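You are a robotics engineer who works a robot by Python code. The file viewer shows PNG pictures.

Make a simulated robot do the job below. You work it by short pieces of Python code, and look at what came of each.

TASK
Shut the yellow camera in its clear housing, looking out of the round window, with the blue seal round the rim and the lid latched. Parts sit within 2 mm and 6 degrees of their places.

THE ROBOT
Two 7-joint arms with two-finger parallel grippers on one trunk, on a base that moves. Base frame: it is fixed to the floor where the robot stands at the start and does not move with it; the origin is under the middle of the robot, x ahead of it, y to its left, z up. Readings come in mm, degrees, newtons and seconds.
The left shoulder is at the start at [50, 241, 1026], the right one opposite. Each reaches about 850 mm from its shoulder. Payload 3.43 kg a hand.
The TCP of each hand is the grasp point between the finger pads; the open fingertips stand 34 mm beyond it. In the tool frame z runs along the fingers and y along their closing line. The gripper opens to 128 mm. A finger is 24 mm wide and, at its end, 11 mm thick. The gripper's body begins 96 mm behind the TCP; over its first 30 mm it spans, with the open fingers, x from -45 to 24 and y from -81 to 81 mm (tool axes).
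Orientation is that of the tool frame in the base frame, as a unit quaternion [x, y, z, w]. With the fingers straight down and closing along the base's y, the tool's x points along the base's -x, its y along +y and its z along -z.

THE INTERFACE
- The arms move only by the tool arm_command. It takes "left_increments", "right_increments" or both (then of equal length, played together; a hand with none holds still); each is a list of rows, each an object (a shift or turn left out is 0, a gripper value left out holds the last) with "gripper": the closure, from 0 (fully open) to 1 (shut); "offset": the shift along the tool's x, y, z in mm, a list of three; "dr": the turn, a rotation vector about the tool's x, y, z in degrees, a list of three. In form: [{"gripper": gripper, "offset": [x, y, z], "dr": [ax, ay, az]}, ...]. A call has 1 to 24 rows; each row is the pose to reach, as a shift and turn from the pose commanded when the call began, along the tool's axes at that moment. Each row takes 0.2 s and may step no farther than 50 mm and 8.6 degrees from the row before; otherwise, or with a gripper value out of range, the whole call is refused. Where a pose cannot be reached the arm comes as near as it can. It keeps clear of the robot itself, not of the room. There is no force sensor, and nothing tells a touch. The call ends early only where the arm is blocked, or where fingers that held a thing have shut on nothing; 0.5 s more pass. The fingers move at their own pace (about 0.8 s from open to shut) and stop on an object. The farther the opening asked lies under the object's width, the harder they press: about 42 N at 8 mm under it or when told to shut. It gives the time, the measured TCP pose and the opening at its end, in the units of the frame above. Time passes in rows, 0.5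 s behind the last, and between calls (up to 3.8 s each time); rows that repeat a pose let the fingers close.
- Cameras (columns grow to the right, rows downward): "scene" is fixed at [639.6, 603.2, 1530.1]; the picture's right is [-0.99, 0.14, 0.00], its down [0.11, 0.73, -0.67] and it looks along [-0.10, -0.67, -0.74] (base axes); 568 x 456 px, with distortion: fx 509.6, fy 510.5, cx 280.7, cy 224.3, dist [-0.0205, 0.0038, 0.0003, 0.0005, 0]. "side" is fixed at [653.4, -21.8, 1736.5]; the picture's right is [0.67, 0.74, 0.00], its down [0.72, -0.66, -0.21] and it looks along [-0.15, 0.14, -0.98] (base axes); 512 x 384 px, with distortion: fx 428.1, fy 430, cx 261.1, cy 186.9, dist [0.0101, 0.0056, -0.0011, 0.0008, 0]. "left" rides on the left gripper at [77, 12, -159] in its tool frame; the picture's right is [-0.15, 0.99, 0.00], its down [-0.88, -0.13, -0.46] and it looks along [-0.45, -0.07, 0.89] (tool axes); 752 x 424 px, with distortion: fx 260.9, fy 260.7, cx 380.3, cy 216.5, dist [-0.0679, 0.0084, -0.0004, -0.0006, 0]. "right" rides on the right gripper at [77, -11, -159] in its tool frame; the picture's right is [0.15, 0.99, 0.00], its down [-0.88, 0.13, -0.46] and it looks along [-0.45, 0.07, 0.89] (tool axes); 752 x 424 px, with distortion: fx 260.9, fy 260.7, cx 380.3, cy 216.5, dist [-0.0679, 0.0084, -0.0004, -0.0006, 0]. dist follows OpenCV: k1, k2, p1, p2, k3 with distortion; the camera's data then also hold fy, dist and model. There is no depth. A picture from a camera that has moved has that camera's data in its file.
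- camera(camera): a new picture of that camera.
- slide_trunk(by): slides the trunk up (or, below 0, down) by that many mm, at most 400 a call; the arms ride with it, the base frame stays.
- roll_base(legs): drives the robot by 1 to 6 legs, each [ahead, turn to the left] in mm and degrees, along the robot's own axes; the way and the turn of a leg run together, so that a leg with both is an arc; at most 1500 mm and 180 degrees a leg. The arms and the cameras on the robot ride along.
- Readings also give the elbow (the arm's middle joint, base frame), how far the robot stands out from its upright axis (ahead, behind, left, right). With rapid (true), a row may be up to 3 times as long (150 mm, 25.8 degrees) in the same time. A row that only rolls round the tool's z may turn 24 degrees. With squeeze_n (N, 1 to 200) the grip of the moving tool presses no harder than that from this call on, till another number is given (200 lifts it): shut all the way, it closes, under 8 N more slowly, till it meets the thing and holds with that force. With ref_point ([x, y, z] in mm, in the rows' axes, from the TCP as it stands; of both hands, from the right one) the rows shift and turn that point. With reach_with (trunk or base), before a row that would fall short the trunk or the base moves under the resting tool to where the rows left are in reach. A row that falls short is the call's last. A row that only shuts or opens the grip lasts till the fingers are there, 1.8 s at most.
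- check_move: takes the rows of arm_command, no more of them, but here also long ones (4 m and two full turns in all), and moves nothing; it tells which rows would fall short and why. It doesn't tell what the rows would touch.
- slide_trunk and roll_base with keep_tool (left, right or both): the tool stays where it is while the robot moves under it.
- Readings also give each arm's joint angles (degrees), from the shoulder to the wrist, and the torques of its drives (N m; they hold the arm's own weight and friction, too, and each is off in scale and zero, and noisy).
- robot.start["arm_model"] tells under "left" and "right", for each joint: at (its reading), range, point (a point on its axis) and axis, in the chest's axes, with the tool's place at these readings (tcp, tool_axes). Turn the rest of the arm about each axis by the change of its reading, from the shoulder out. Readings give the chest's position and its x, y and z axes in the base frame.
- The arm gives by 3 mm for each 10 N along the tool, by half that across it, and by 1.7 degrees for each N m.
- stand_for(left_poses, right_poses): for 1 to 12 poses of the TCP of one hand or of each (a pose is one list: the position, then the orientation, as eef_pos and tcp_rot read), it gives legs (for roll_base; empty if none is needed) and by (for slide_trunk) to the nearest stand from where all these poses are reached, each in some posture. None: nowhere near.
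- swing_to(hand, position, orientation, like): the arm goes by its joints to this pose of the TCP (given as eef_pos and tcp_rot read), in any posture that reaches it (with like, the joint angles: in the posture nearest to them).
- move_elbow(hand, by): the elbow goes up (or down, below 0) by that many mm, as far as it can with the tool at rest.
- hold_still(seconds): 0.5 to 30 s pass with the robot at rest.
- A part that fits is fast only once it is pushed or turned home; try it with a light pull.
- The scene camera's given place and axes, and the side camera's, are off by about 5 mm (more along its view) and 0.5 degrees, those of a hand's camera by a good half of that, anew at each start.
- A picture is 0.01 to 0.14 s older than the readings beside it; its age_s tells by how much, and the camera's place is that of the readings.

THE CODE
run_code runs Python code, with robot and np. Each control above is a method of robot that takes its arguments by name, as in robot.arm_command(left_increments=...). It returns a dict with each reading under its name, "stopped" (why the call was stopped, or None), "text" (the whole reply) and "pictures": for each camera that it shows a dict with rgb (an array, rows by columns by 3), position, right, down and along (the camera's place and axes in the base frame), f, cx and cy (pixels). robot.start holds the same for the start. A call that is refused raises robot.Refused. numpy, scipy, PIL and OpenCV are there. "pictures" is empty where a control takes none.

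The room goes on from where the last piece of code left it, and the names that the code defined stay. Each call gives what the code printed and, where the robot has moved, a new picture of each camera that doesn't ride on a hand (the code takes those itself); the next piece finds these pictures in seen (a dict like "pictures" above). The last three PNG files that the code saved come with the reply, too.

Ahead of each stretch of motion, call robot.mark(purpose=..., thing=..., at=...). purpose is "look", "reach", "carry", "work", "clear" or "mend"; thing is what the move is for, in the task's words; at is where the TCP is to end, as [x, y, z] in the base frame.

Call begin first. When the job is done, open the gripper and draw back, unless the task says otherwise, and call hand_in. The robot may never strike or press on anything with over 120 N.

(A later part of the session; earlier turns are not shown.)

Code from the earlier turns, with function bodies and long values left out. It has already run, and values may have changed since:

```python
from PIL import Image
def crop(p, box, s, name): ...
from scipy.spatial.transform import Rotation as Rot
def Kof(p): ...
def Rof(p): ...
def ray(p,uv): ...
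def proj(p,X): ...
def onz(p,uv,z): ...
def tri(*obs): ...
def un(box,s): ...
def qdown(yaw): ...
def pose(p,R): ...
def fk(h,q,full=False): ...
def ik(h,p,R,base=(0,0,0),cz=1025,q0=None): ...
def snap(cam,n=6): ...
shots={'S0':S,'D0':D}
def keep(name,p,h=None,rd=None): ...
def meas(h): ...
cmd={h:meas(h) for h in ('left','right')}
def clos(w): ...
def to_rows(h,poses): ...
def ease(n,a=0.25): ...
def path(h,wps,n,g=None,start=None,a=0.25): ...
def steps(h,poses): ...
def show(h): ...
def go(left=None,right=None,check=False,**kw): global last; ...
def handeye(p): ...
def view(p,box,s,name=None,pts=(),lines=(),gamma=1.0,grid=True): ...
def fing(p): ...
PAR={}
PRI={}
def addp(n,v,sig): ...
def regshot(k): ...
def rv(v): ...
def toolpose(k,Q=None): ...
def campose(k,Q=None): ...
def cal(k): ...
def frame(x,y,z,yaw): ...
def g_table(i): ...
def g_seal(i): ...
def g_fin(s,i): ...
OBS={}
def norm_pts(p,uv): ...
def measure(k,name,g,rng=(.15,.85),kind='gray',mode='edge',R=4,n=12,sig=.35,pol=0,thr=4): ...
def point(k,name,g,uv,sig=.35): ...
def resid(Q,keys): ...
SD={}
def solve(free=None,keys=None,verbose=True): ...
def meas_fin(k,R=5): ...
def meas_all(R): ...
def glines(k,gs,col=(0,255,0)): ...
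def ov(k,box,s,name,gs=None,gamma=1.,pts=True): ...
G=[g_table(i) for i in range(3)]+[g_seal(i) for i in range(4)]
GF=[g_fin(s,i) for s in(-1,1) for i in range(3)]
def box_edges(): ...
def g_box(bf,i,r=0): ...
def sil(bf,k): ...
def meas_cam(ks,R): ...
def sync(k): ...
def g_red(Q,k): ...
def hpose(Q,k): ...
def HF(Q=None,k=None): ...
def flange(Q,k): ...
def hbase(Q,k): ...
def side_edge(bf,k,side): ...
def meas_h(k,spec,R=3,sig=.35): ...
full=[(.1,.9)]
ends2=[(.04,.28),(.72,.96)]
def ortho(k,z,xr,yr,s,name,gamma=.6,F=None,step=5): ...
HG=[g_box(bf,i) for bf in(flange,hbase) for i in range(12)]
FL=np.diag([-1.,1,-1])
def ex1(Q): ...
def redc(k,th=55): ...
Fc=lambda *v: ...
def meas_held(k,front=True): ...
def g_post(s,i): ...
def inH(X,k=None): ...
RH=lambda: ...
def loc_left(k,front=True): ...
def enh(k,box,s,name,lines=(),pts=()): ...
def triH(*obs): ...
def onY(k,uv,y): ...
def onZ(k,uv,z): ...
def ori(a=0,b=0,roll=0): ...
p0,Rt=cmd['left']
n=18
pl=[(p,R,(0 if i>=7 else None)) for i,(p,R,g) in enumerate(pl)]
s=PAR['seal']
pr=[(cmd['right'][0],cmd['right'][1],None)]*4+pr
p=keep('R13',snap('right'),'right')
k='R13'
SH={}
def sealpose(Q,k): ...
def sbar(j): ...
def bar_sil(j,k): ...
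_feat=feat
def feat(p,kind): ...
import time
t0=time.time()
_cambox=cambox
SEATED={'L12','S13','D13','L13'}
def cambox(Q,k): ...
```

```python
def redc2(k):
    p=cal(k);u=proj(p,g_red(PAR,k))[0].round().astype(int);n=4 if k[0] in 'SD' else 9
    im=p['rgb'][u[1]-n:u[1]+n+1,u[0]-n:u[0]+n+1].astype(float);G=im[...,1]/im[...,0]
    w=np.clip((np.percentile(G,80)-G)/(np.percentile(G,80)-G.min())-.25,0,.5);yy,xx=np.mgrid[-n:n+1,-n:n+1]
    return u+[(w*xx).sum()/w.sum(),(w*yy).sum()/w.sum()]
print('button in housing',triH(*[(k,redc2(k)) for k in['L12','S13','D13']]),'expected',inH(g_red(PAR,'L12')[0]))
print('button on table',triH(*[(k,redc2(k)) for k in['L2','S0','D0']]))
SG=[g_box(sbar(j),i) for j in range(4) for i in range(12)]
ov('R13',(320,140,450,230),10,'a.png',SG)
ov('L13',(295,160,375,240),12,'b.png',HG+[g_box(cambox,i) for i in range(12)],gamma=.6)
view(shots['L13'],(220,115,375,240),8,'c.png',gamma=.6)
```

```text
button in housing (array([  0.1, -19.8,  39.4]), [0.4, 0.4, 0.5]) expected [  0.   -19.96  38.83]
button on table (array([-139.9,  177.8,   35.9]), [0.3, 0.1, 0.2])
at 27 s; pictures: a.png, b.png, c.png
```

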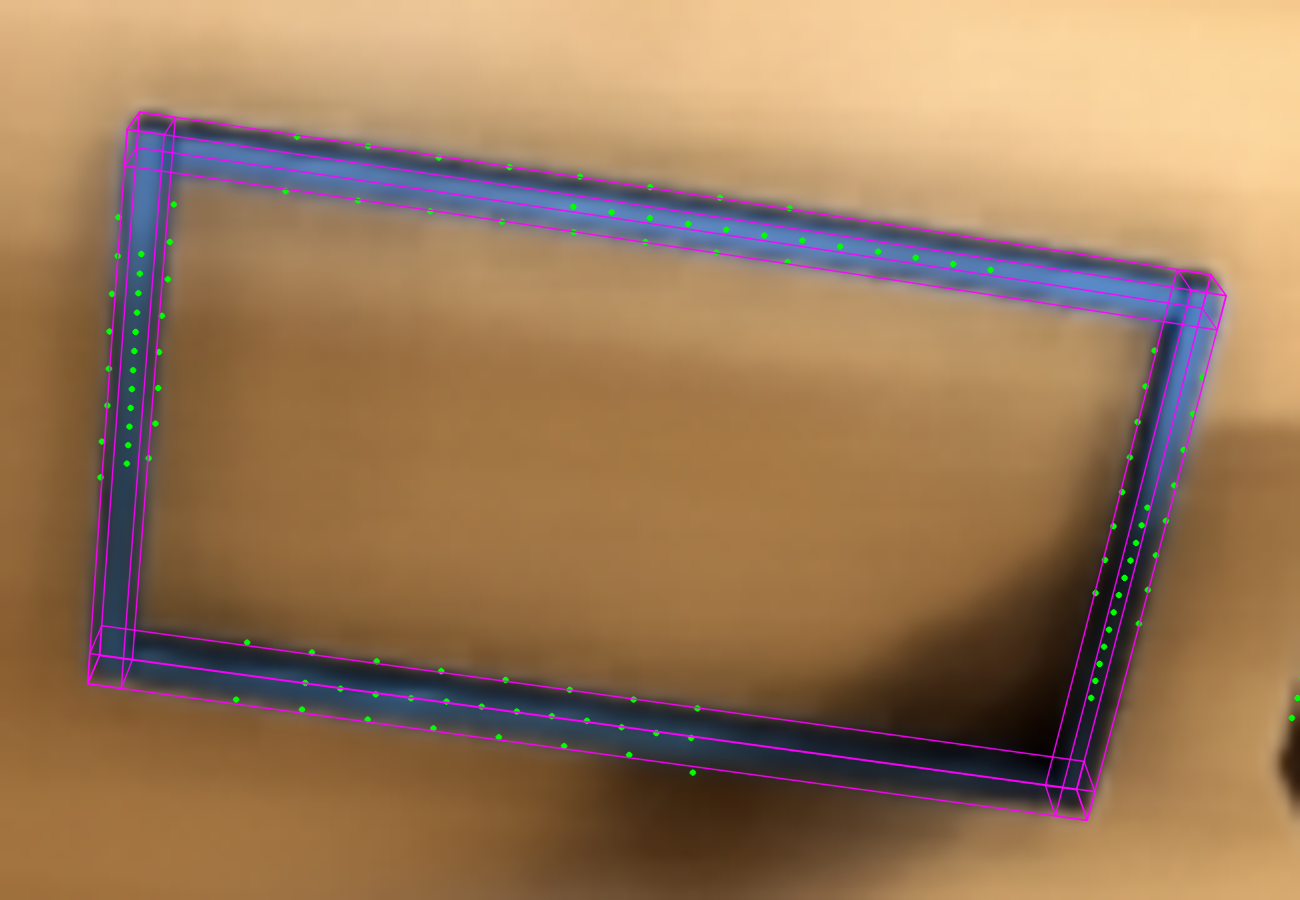

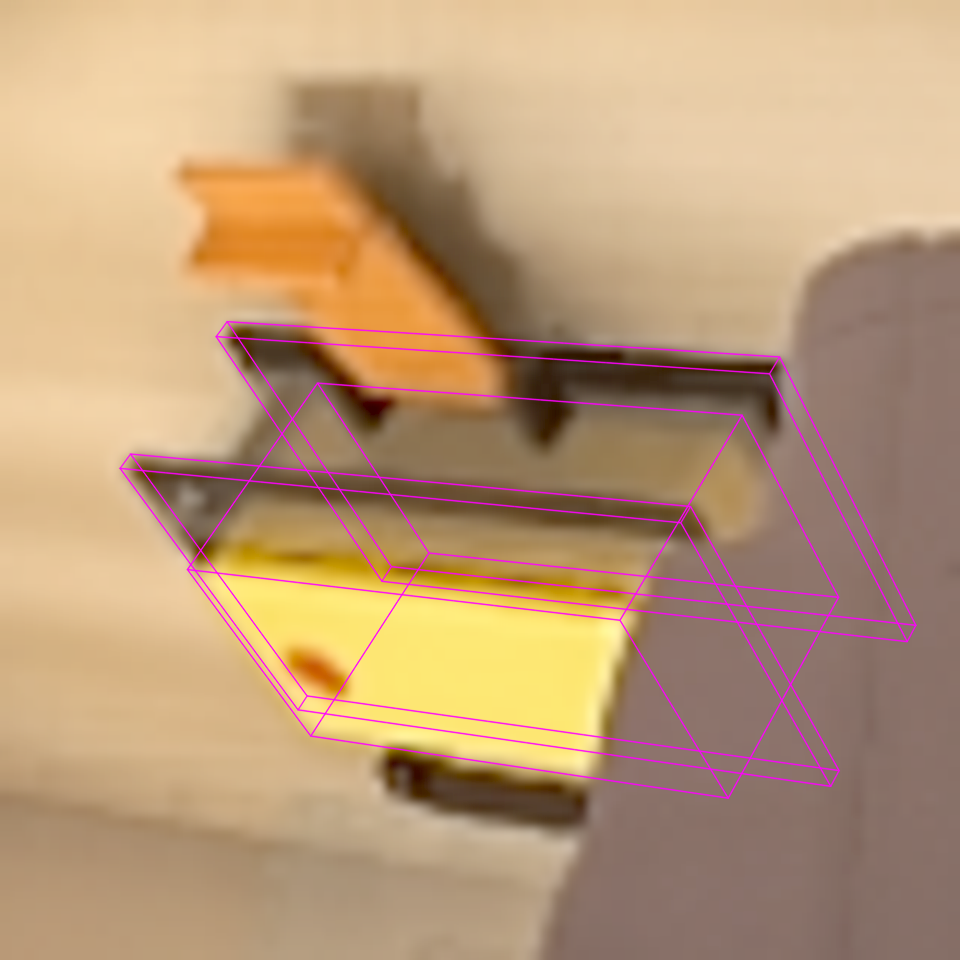

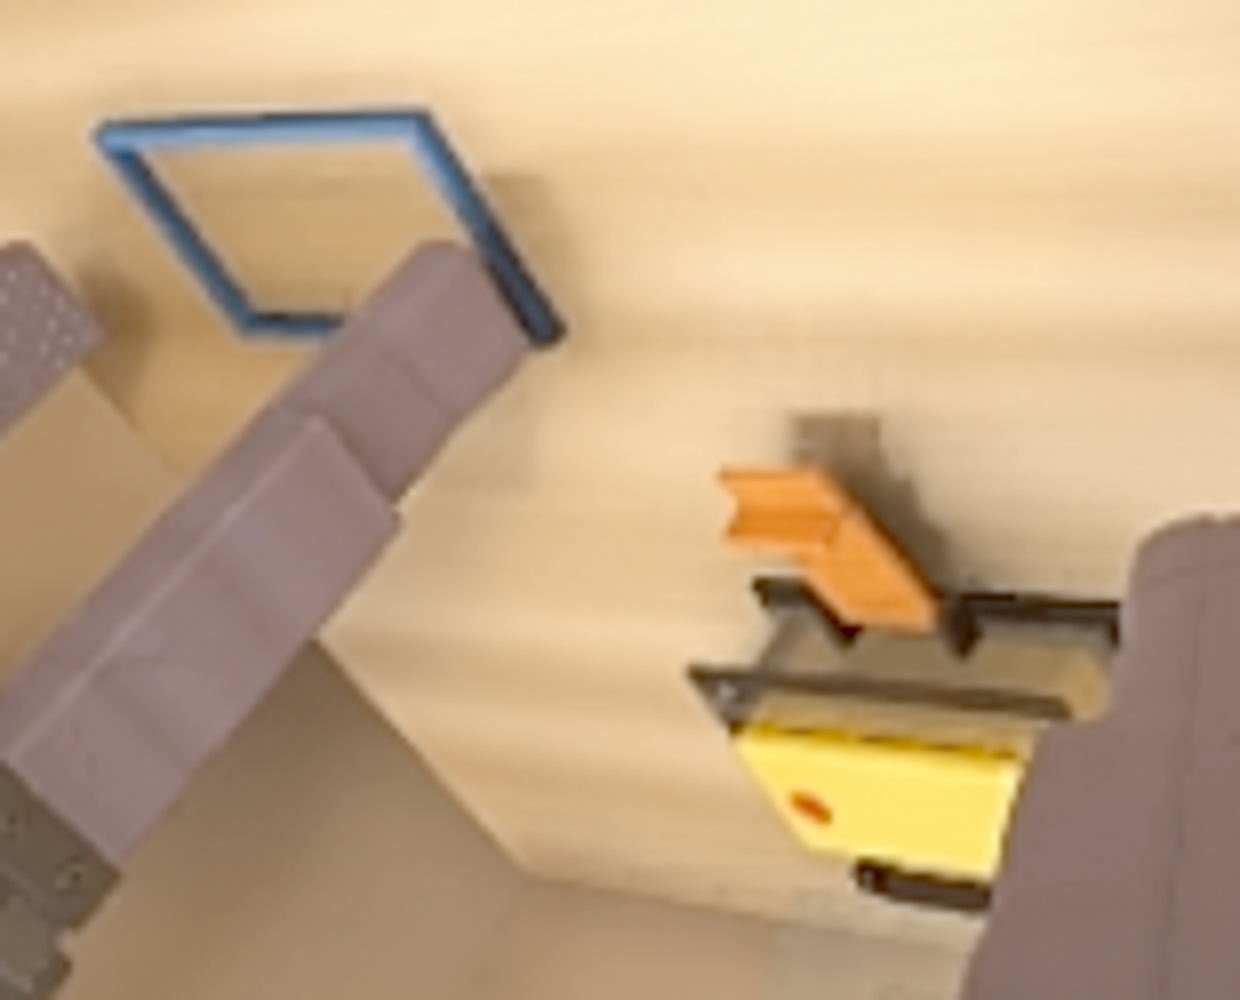

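```python
s=PAR['seal']
tgt=(np.array([s[0]+1.6,s[1]-.2,815.8]),qdown(s[2]-.2))
r=go(right=path('right',[tgt],3,g=106))
def loc_right_seal(k):
    keep(k,snap('right'),'right');regshot(k)
    for R in(7,6):
        for i in range(4): measure(k,f'seal{i}',g_seal(i),kind='blue',mode='ridge',R=R if i%2 else 4.5,sig=.3,rng=(.15,.85) if i%2 else ((.1,.3) if i==0 else (.7,.9)))
        measure(k,'tab1',g_table(1),rng=(.28,.5),R=4,n=20,sig=.4)
        solve(['n'+k],[kk for kk in OBS if kk[0]==k],verbose=False)
    T,A=toolpose(k);C,R=sealpose(PAR,k)
    print('seal in tool',A.T@(C-T),'tip height',T[2]-34-PAR['table'][2],'+-',SD['n'+k][2],'rot',Rot.from_matrix(A@FL@R.T).as_rotvec(degrees=True),'a-c',T-cmd['right'][0],shots[k]['tcp_c'])
loc_right_seal('R14')
ov('R14',(280,110,480,270),6,'a.png')
keep('L14',snap('left'),'left');regshot('L14');view(shots['L14'],(205,105,325,195),9,'b.png',gamma=.7)
```

```text
right steps (3, np.float64(9.2), np.float64(0.1))
right pos [691.5 -10.3 814.1] cmd [694.  -11.3 815.8] rot err [-0.1   0.13 -0.02] w 106.0 q [114.1, 21.1, -112.5, 106.5, -71.2, 71.9, -85.0] tau [12.9, -1.06, 6.14, -2.12, -0.07, 0.11, 0.26]
t 27.5 stopped None chest [287.4, 13.1, 1024.7]
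seal in tool [ 0.25  0.53 31.41] tip height 0.4943363368336122 +- 0.2477546110517594 rot [-0.16  0.03 -0.21] a-c [-1.45 -0.28 -0.85] [692.8  -12.43 814.97]
at 28 s; pictures: scene, side, a.png, b.png
```

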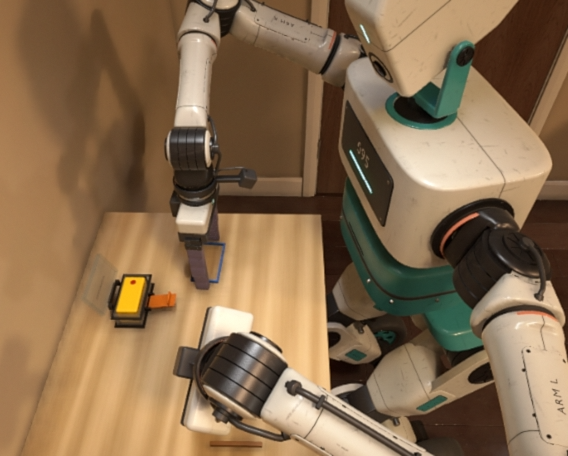

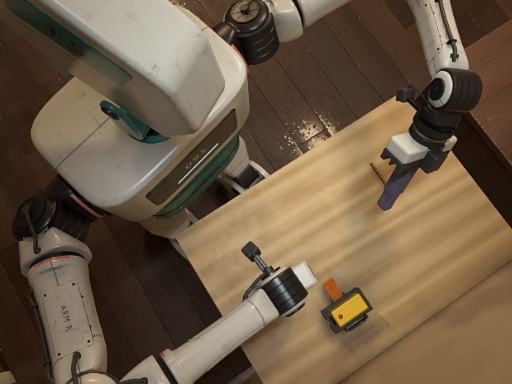

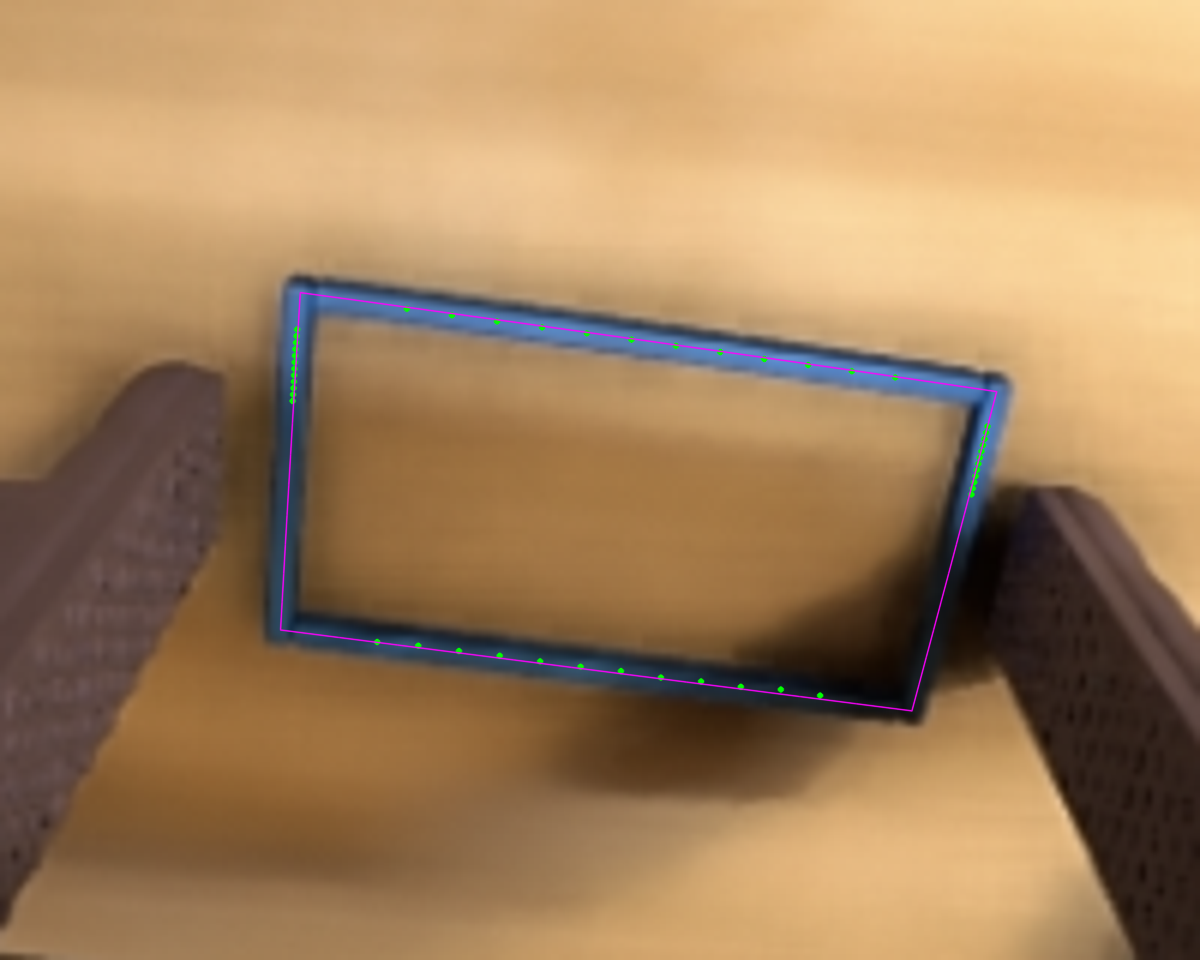

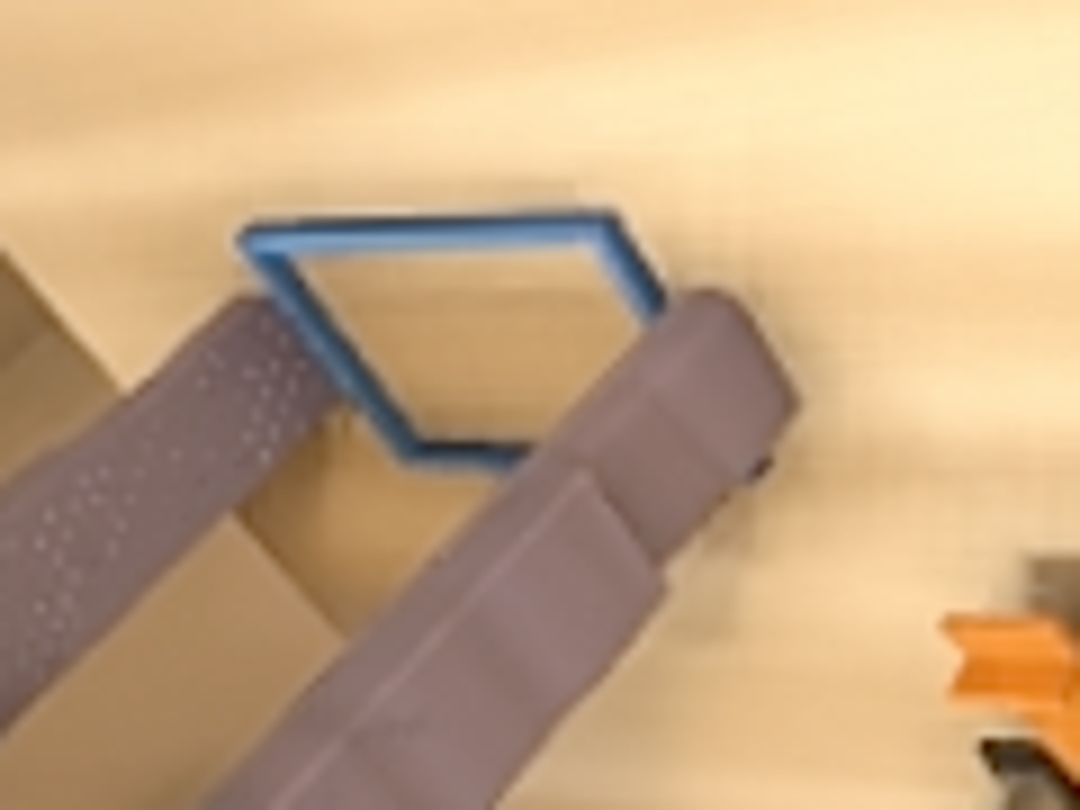

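```python
r=go(right=[(cmd['right'][0],cmd['right'][1],0)],squeeze_n=10)
keep('R15',snap('right'),'right');regshot('R15')
ov('R15',(280,110,480,270),6,'a.png',[g_seal(i) for i in range(4)])
```

```text
right steps (1, np.float64(0.0), np.float64(0.0))
right pos [693.3 -12.2 816.5] cmd [694.  -11.3 815.8] rot err [-0.1   0.13 -0.02] w 92.7 q [114.1, 21.2, -112.5, 106.3, -71.2, 72.0, -85.1] tau [12.72, -1.0, 5.9, -2.32, 0.04, 0.2, 0.19]
t 29.1 stopped None chest [287.4, 13.2, 1024.7]
at 29 s; pictures: scene, side, a.png
```

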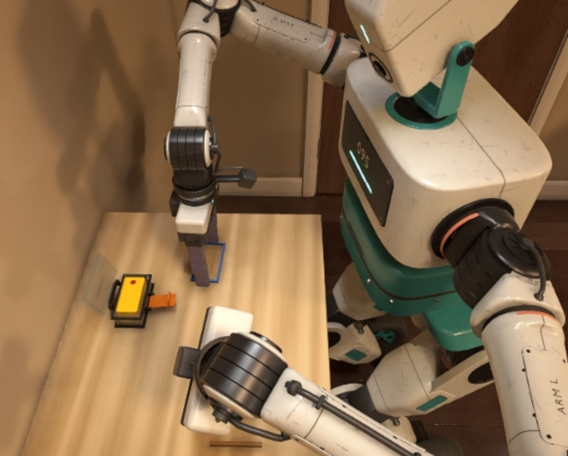

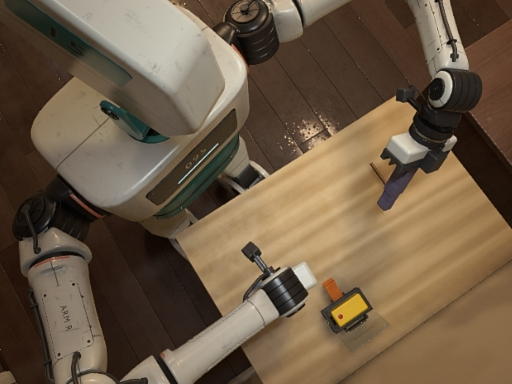

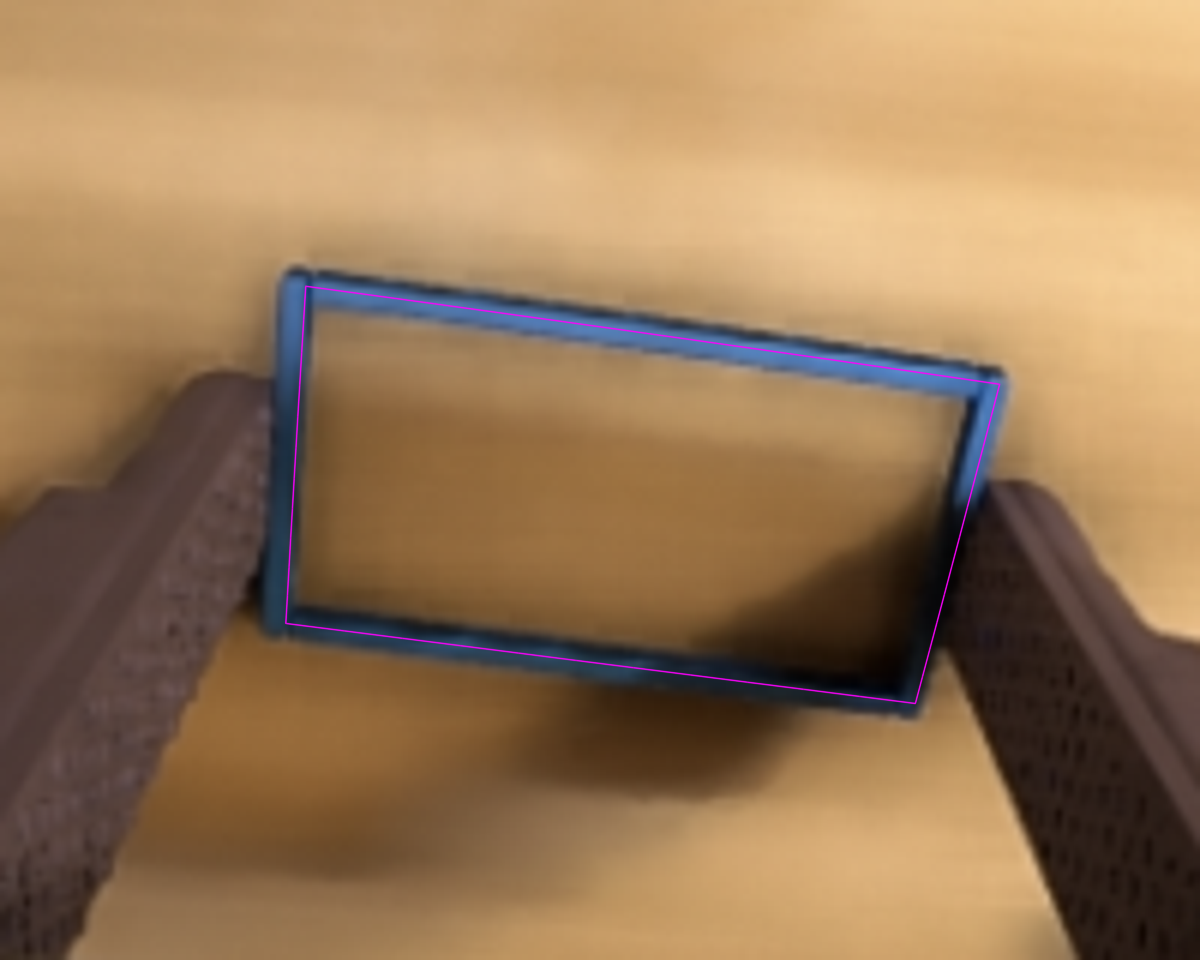

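```python
p0,R0_=cmd['right'];Rt=qdown(PAR['hou'][2])
pt=HF()(0,0,44+34.6)+[1.4,.3,.4]
ps=path('right',[(p0+[6,3,32],R0_),(HF()(-45,-30,88),Rt),(pt,Rt)],9,a=.35)
robot.mark(purpose='carry',thing='blue seal',at=HF()(0,0,28.5+34.6).tolist())
r=go(right=ps)
p=keep('R16',snap('right'),'right');regshot('R16');print(p['tcp_c'])
keep('L16',snap('left'),'left');regshot('L16');keep('S16',snap('scene'));keep('D16',snap('side'))
view(p,(310,110,460,240),8,'a.png',gamma=.55)
view(shots['S16'],(90,250,185,335),10,'b.png',gamma=.6);view(shots['L16'],(285,160,375,245),11,'c.png',gamma=.6)
```

```text
right steps (9, np.float64(35.3), np.float64(1.0))
right pos [826.6  66.9 858.7] cmd [825.8  67.2 859.5] rot err [-0.21  0.25 -0.17] w 92.7 q [107.2, 0.1, -107.8, 57.1, -65.9, 85.4, -112.7] tau [16.67, 0.67, 5.38, -2.44, -0.04, 0.12, 0.24]
t 31.4 stopped None chest [287.3, 13.2, 1025.6]
[825.39  65.44 858.37]
at 31 s; pictures: scene, side, a.png, b.png, c.png
```

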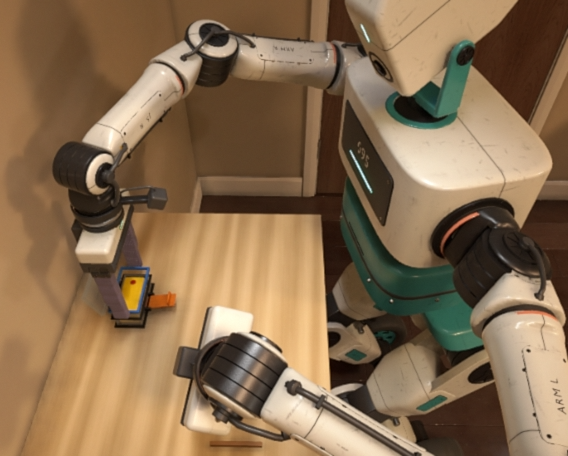

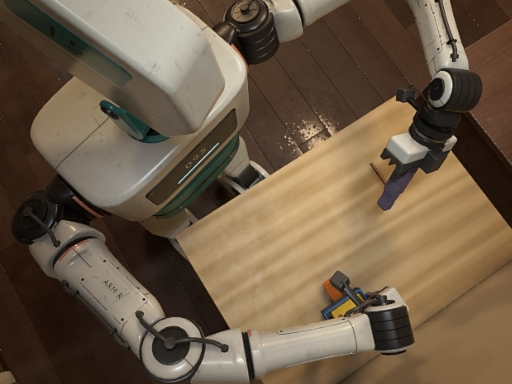

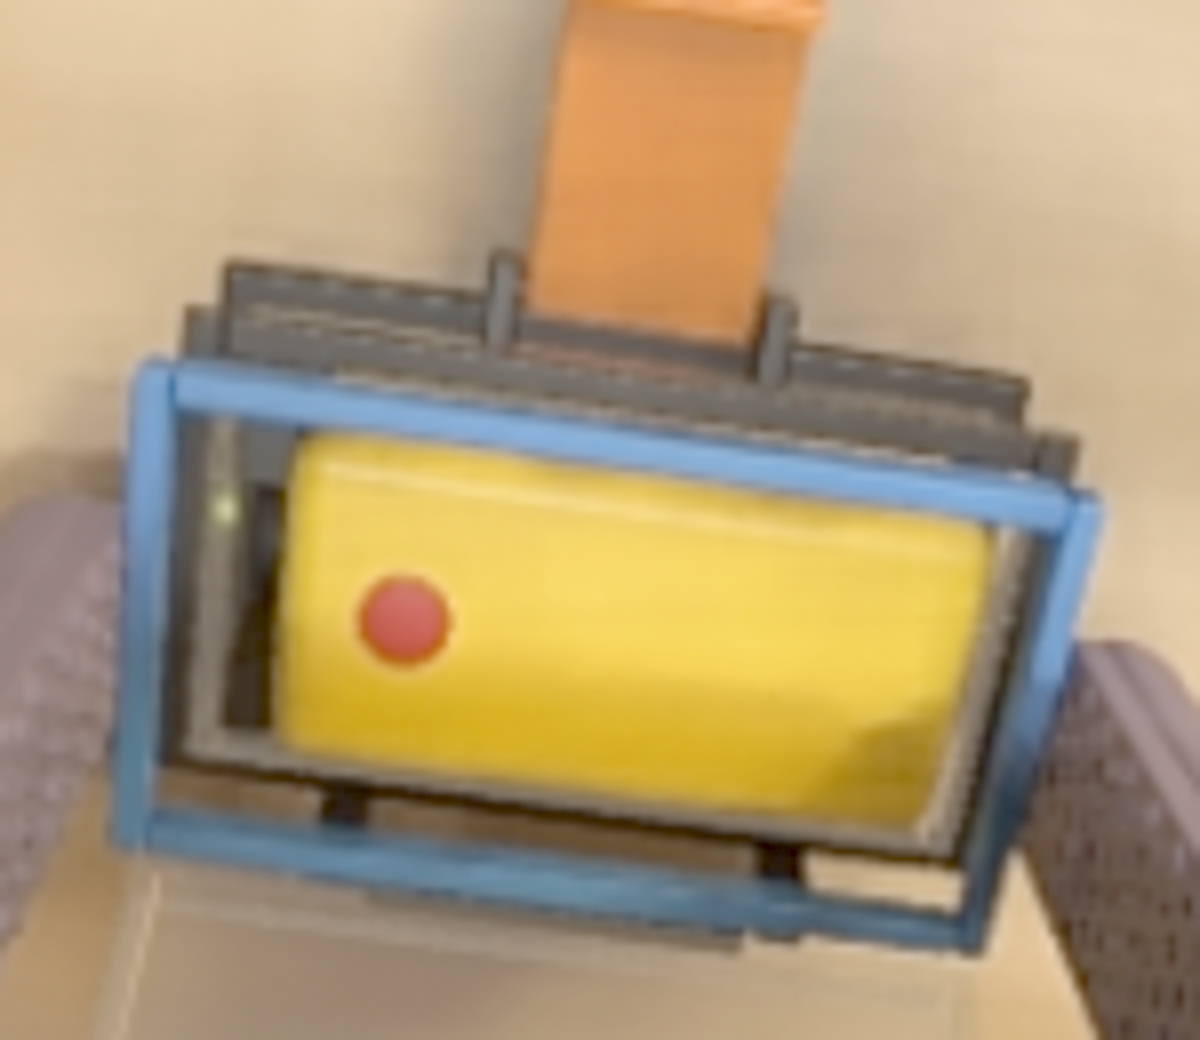

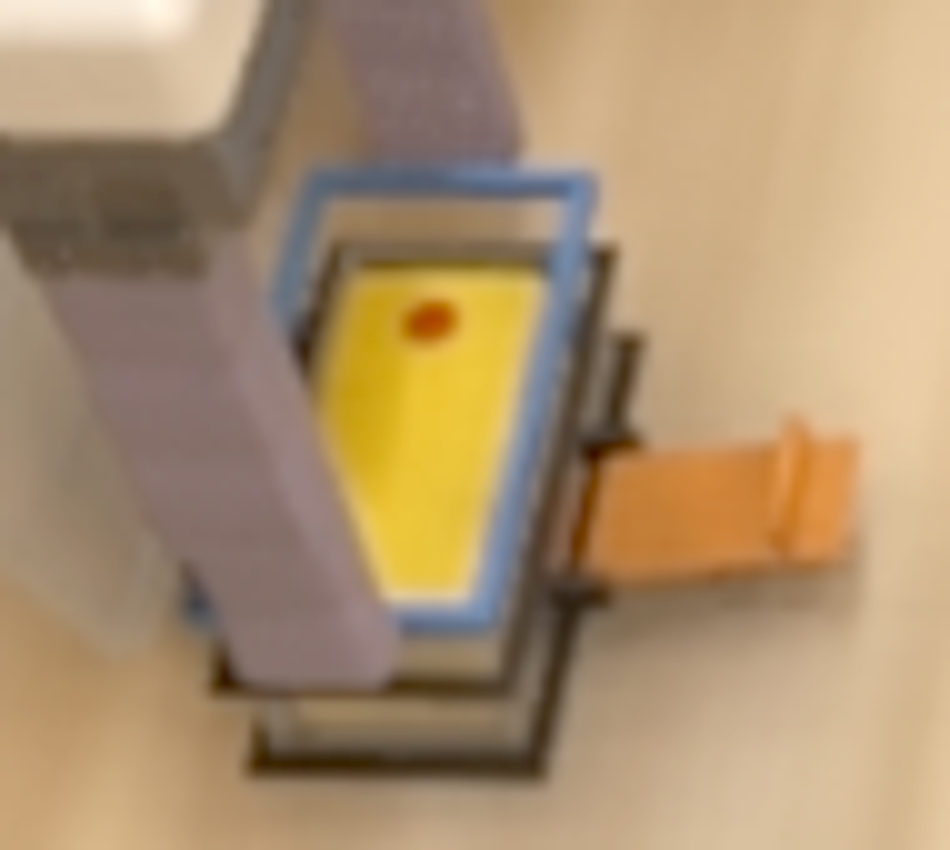

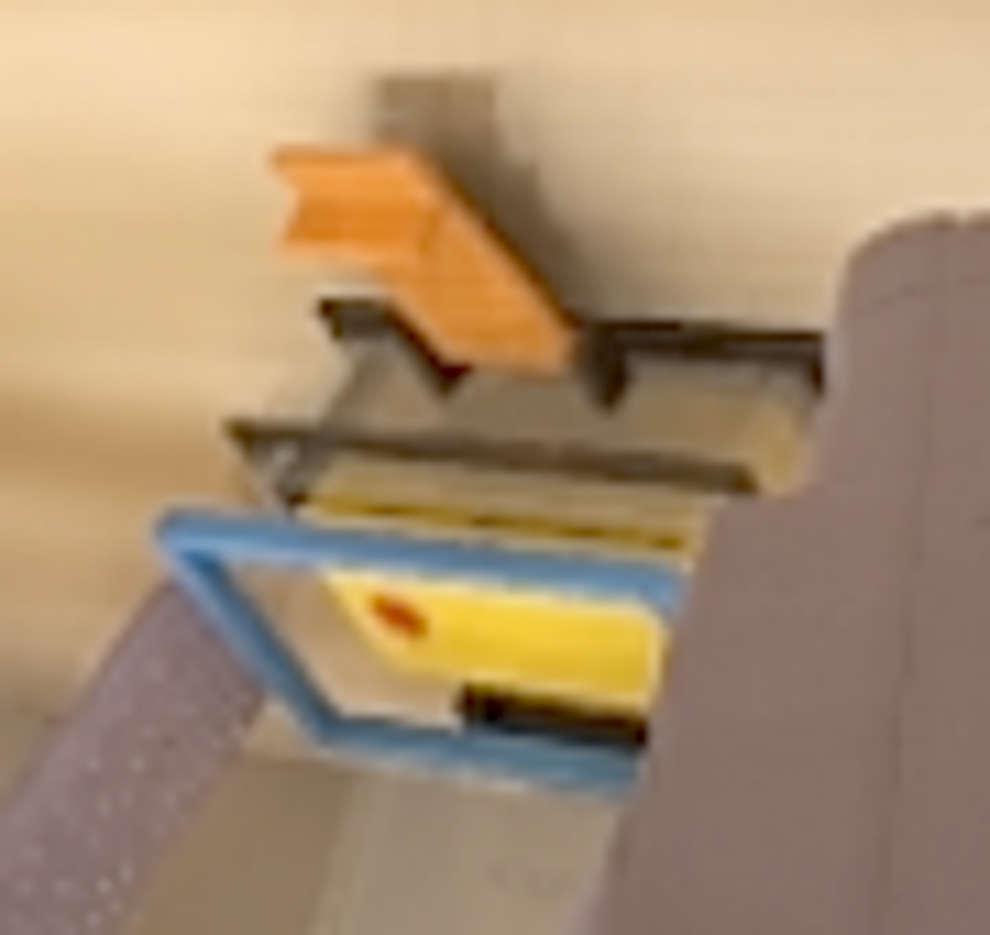

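```python
addp('sheld',[.8,0,31.8,0,0,0],[2,.25,.7,.25,1.5,.25])
SH.update({'R15':'R15','R16':'R16','S16':'R16','L16':'R16'})
def g_seal2(i):
    def f(Q,k):
        s=Q['seal'];C,R=sealpose(Q,k);K=[(-1,-1),(1,-1),(1,1),(-1,1),(-1,-1)]
        return C+R@[K[i][0]*s[3],K[i][1]*s[4],0],C+R@[K[i+1][0]*s[3],K[i+1][1]*s[4],0]
    return f
addp('btn',[0,-19.9,39.2],[.5,.5,1])
def g_btn(Q,k): return (HF(Q,k)(*Q['btn']),)
SEATED|={'R16','L16','S16'}
for k in ['L12','S13','D13','R16']: point(k,'red',g_btn,redc2(k),.25)
for i,rg in [(0,(.1,.3)),(1,(.15,.85)),(2,(.7,.9)),(3,(.15,.85))]:
    measure('R16',f'seal{i}',g_seal2(i),kind='blue',mode='ridge',R=5,sig=.4,rng=rg)
    measure('R15',f'seal{i}',g_seal2(i),kind='blue',mode='ridge',R=6,sig=.3,rng=rg)
for i,rg in [(0,(.2,.8)),(1,(.07,.22)),(2,(.72,.85)),(3,(.15,.85))]: measure('S16',f'seal{i}',g_seal2(i),kind='B' if i>1 else 'blue',mode='ridge',R=3.5,sig=.35,rng=rg)
for i,rg in [(0,(.55,.85)),(1,(.07,.22)),(3,(.35,.9))]: measure('L16',f'seal{i}',g_seal2(i),kind='blue',mode='ridge',R=5,sig=.35,rng=rg)
for i,rg in [(0,(.01,.04)),(1,(.02,.35)),(2,(.7,.95))]: measure('L16',f'tab{i}',g_table(i),rng=rg,R=4,n=20,sig=.4)
for k in ['L13','L16']: meas_h(k,[(hbase,'-x',[(.05,.25),(.72,.95)])],2.5,.35)
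def meas_hr(k):
    meas_h(k,[(hbase,'-x',ends2),(flange,'+x',[(.03,.17),(.3,.7),(.83,.97)])],2.2,.25)
    for bf,rg in [(hbase,(.03,.1)),(flange,(.03,.08))]: meas_h(k,[(bf,'-y',[rg]),(bf,'+y',[rg])],2,.45)
    measure(k,'tab1',g_table(1),rng=(.5,.9),R=4,n=20,sig=.4)
meas_hr('R16')
solve(verbose=False)
for n_ in ['table','seal','sheld','hou','hdim','btn','cright','nR16']: print(n_,PAR[n_],SD[n_])
def rep_seal(k):
    C,R=sealpose(PAR,k);print('seal centre in housing',inH(C),'bottom',inH(C)[2]-PAR['seal'][5],'rot',Rot.from_matrix(RH().T@R).as_rotvec(degrees=True),'a-c',toolpose(k)[0]-cmd['right'][0])
rep_seal('R16')
print([(kk,round(float(np.mean(e)),2)) for kk,e in zip(OBS,resid(PAR,list(OBS))) if kk[0][1:]=='16'])
ov('R16',(310,110,460,240),8,'a.png',gamma=.55)
ortho('R16',32.5,(-40,45),(-55,55),10,'b.png')
```

```text
table [ 459.93 -105.73  780.4    -8.74  636.43] [0.44 0.42 0.37 0.06 0.62]
seal [692.44 -11.05 -11.94  23.81  44.72   3.04] [0.21 0.19 0.13 0.04 0.07 0.14]
sheld [ 1.04 -0.03 31.73 -0.12  0.72 -0.14] [0.2  0.12 0.4  0.22 0.47 0.19]
hou [824.43  66.96  -8.91] [0.17 0.17 0.09]
hdim [26.06 46.88 28.2   2.6   2.72] [0.07 0.11 0.42 0.64 0.61]
btn [  0.25 -20.21  39.27] [0.17 0.16 0.48]
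cright [-2.68 -1.06 -3.08 -0.04 -0.01  0.02] [0.23 0.29 0.42 0.07 0.06 0.06]
nR16 [-0.29 -0.41  0.27 -0.02  0.    0.01] [0.21 0.21 0.3  0.07 0.07 0.07]
seal centre in housing [ 0.35 -1.16 46.68] bottom 43.64027599364726 rot [-0.15  0.82  0.05] a-c [-0.06 -1.4  -0.65]
[(('R16', 'red'), 0.15), (('R16', 'seal0'), -0.03), (('R16', 'seal1'), 0.06), (('R16', 'seal2'), 0.03), (('R16', 'seal3'), -0.02), (('S16', 'seal0'), -0.17), (('S16', 'seal1'), -0.13), (('S16', 'seal2'), -0.4), (('S16', 'seal3'), -0.01), (('L16', 'seal0'), -0.01), (('L16', 'seal1'), 0.07), (('L16', 'seal3'), 0.42), (('L16', 'tab0'), -0.03), (('L16', 'tab1'), -0.1), (('L16', 'tab2'), 0.02), (('L16', 'hbase-x0'), 0.81), (('L16', 'hbase-x1'), 0.27), (('R16', 'hbase-x0'), 0.17), (('R16', 'hbase-x1'), 0.19), (('R16', 'flange+x0'), -0.3), (('R16', 'flange+x1'), -0.13), (('R16', 'flange+x2'), -0.37), (('R16', 'hbase-y0'), -0.27), (('R16', 'hbase+y0'), 0.07), (('R16', 'flange-y0'), -0.21), (('R16', 'flange+y0'), -0.09), (('R16', 'tab1'), -0.03)]
at 31 s; pictures: a.png, b.png
```

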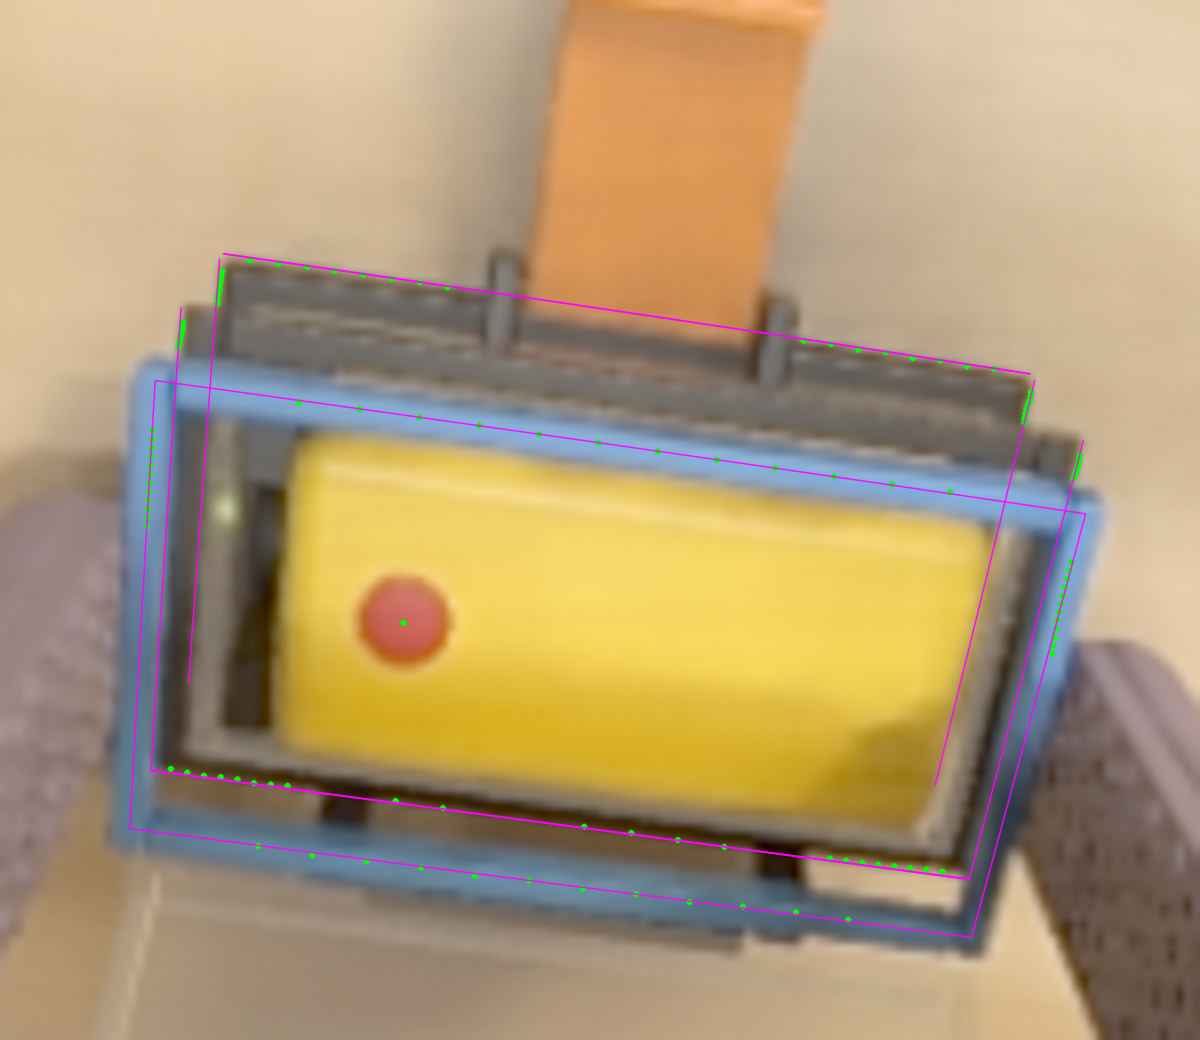

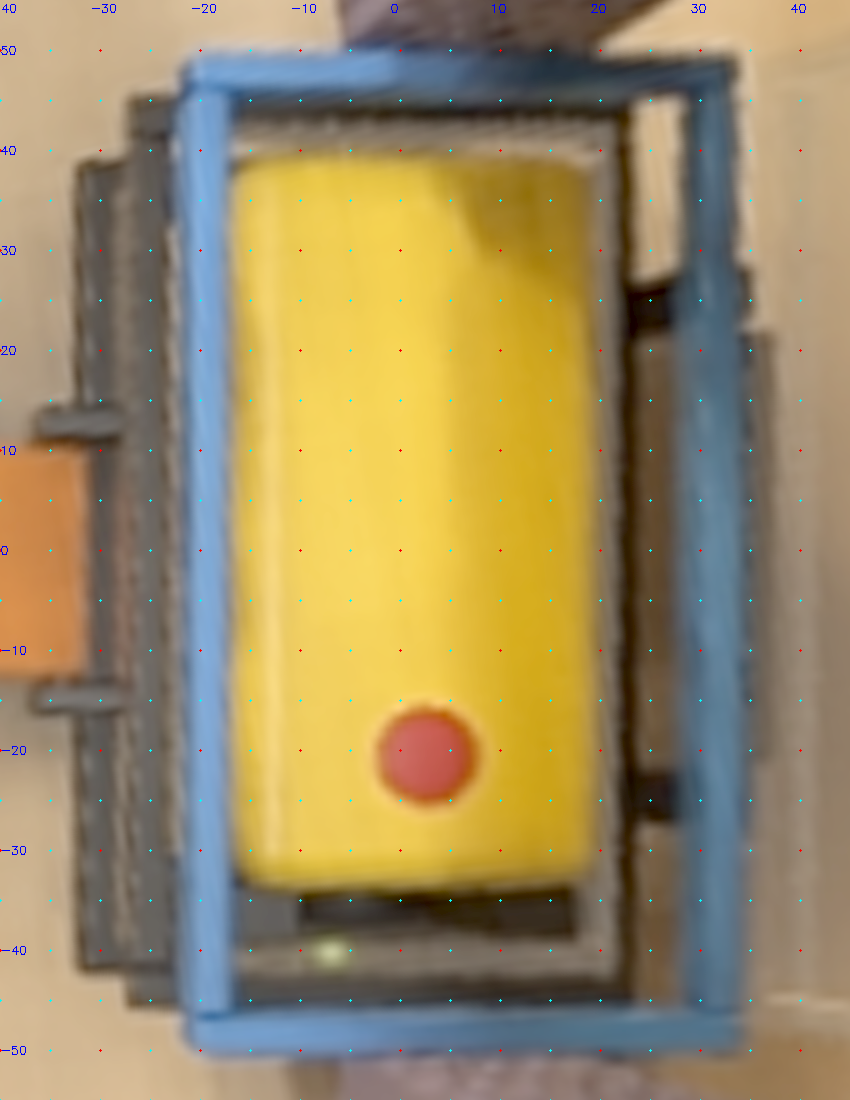

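```python
p0,Rt=cmd['right'];Rt=Rot.from_rotvec(RH()@[.15,-.35,0],degrees=True)*Rt
tipc=cmd['right'][1].apply([0,0,31.7])-Rt.apply([0,0,31.7])
r=go(right=[(p0+tipc+RH()@d,Rt,None) for d in([-.3,.9,-5],[-.3,.95,-9.2])])
def loc_r(k):
    keep(k,snap('right'),'right');regshot(k);SH[k]=k;SEATED.add(k)
    for R in(2.5,2):
        point(k,'red',g_btn,redc2(k),.2)
        meas_h(k,[(hbase,'-x',ends2)],R,.25);meas_h(k,[(hbase,'-y',[(.03,.1)]),(hbase,'+y',[(.03,.1)])],R,.45)
        measure(k,'tab1',g_table(1),rng=(.5,.9),R=4,n=20,sig=.4)
        solve(['n'+k],[kk for kk in OBS if kk[0]==k],verbose=False)
    rep_seal(k);print(SD['n'+k])
loc_r('R17')
keep('L17',snap('left'),'left');regshot('L17');keep('S17',snap('scene'))
ortho('R17',33,(-40,45),(-55,55),10,'a.png')
view(shots['S17'],(90,250,185,335),10,'b.png',gamma=.6);view(shots['L17'],(285,160,375,245),11,'c.png',gamma=.6)
```

```text
right steps (2, np.float64(5.1), np.float64(0.4))
right pos [825.1  68.1 851. ] cmd [825.4  68.1 850.3] rot err [ 0.21 -0.11  0.06] w 92.7 q [106.7, 0.5, -108.1, 58.7, -66.7, 83.6, -111.7] tau [16.12, -0.13, 5.24, -3.0, 0.07, 0.21, 0.18]
t 32.2 stopped None chest [287.4, 13.2, 1025.6]
seal centre in housing [-0.67  1.   38.93] bottom 35.88949676180072 rot [0.44 0.22 0.17] a-c [-0.75 -0.32  0.81]
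[0.15 0.14 0.29 0.06 0.07 0.07]
at 32 s; pictures: scene, side, a.png, b.png, c.png
```

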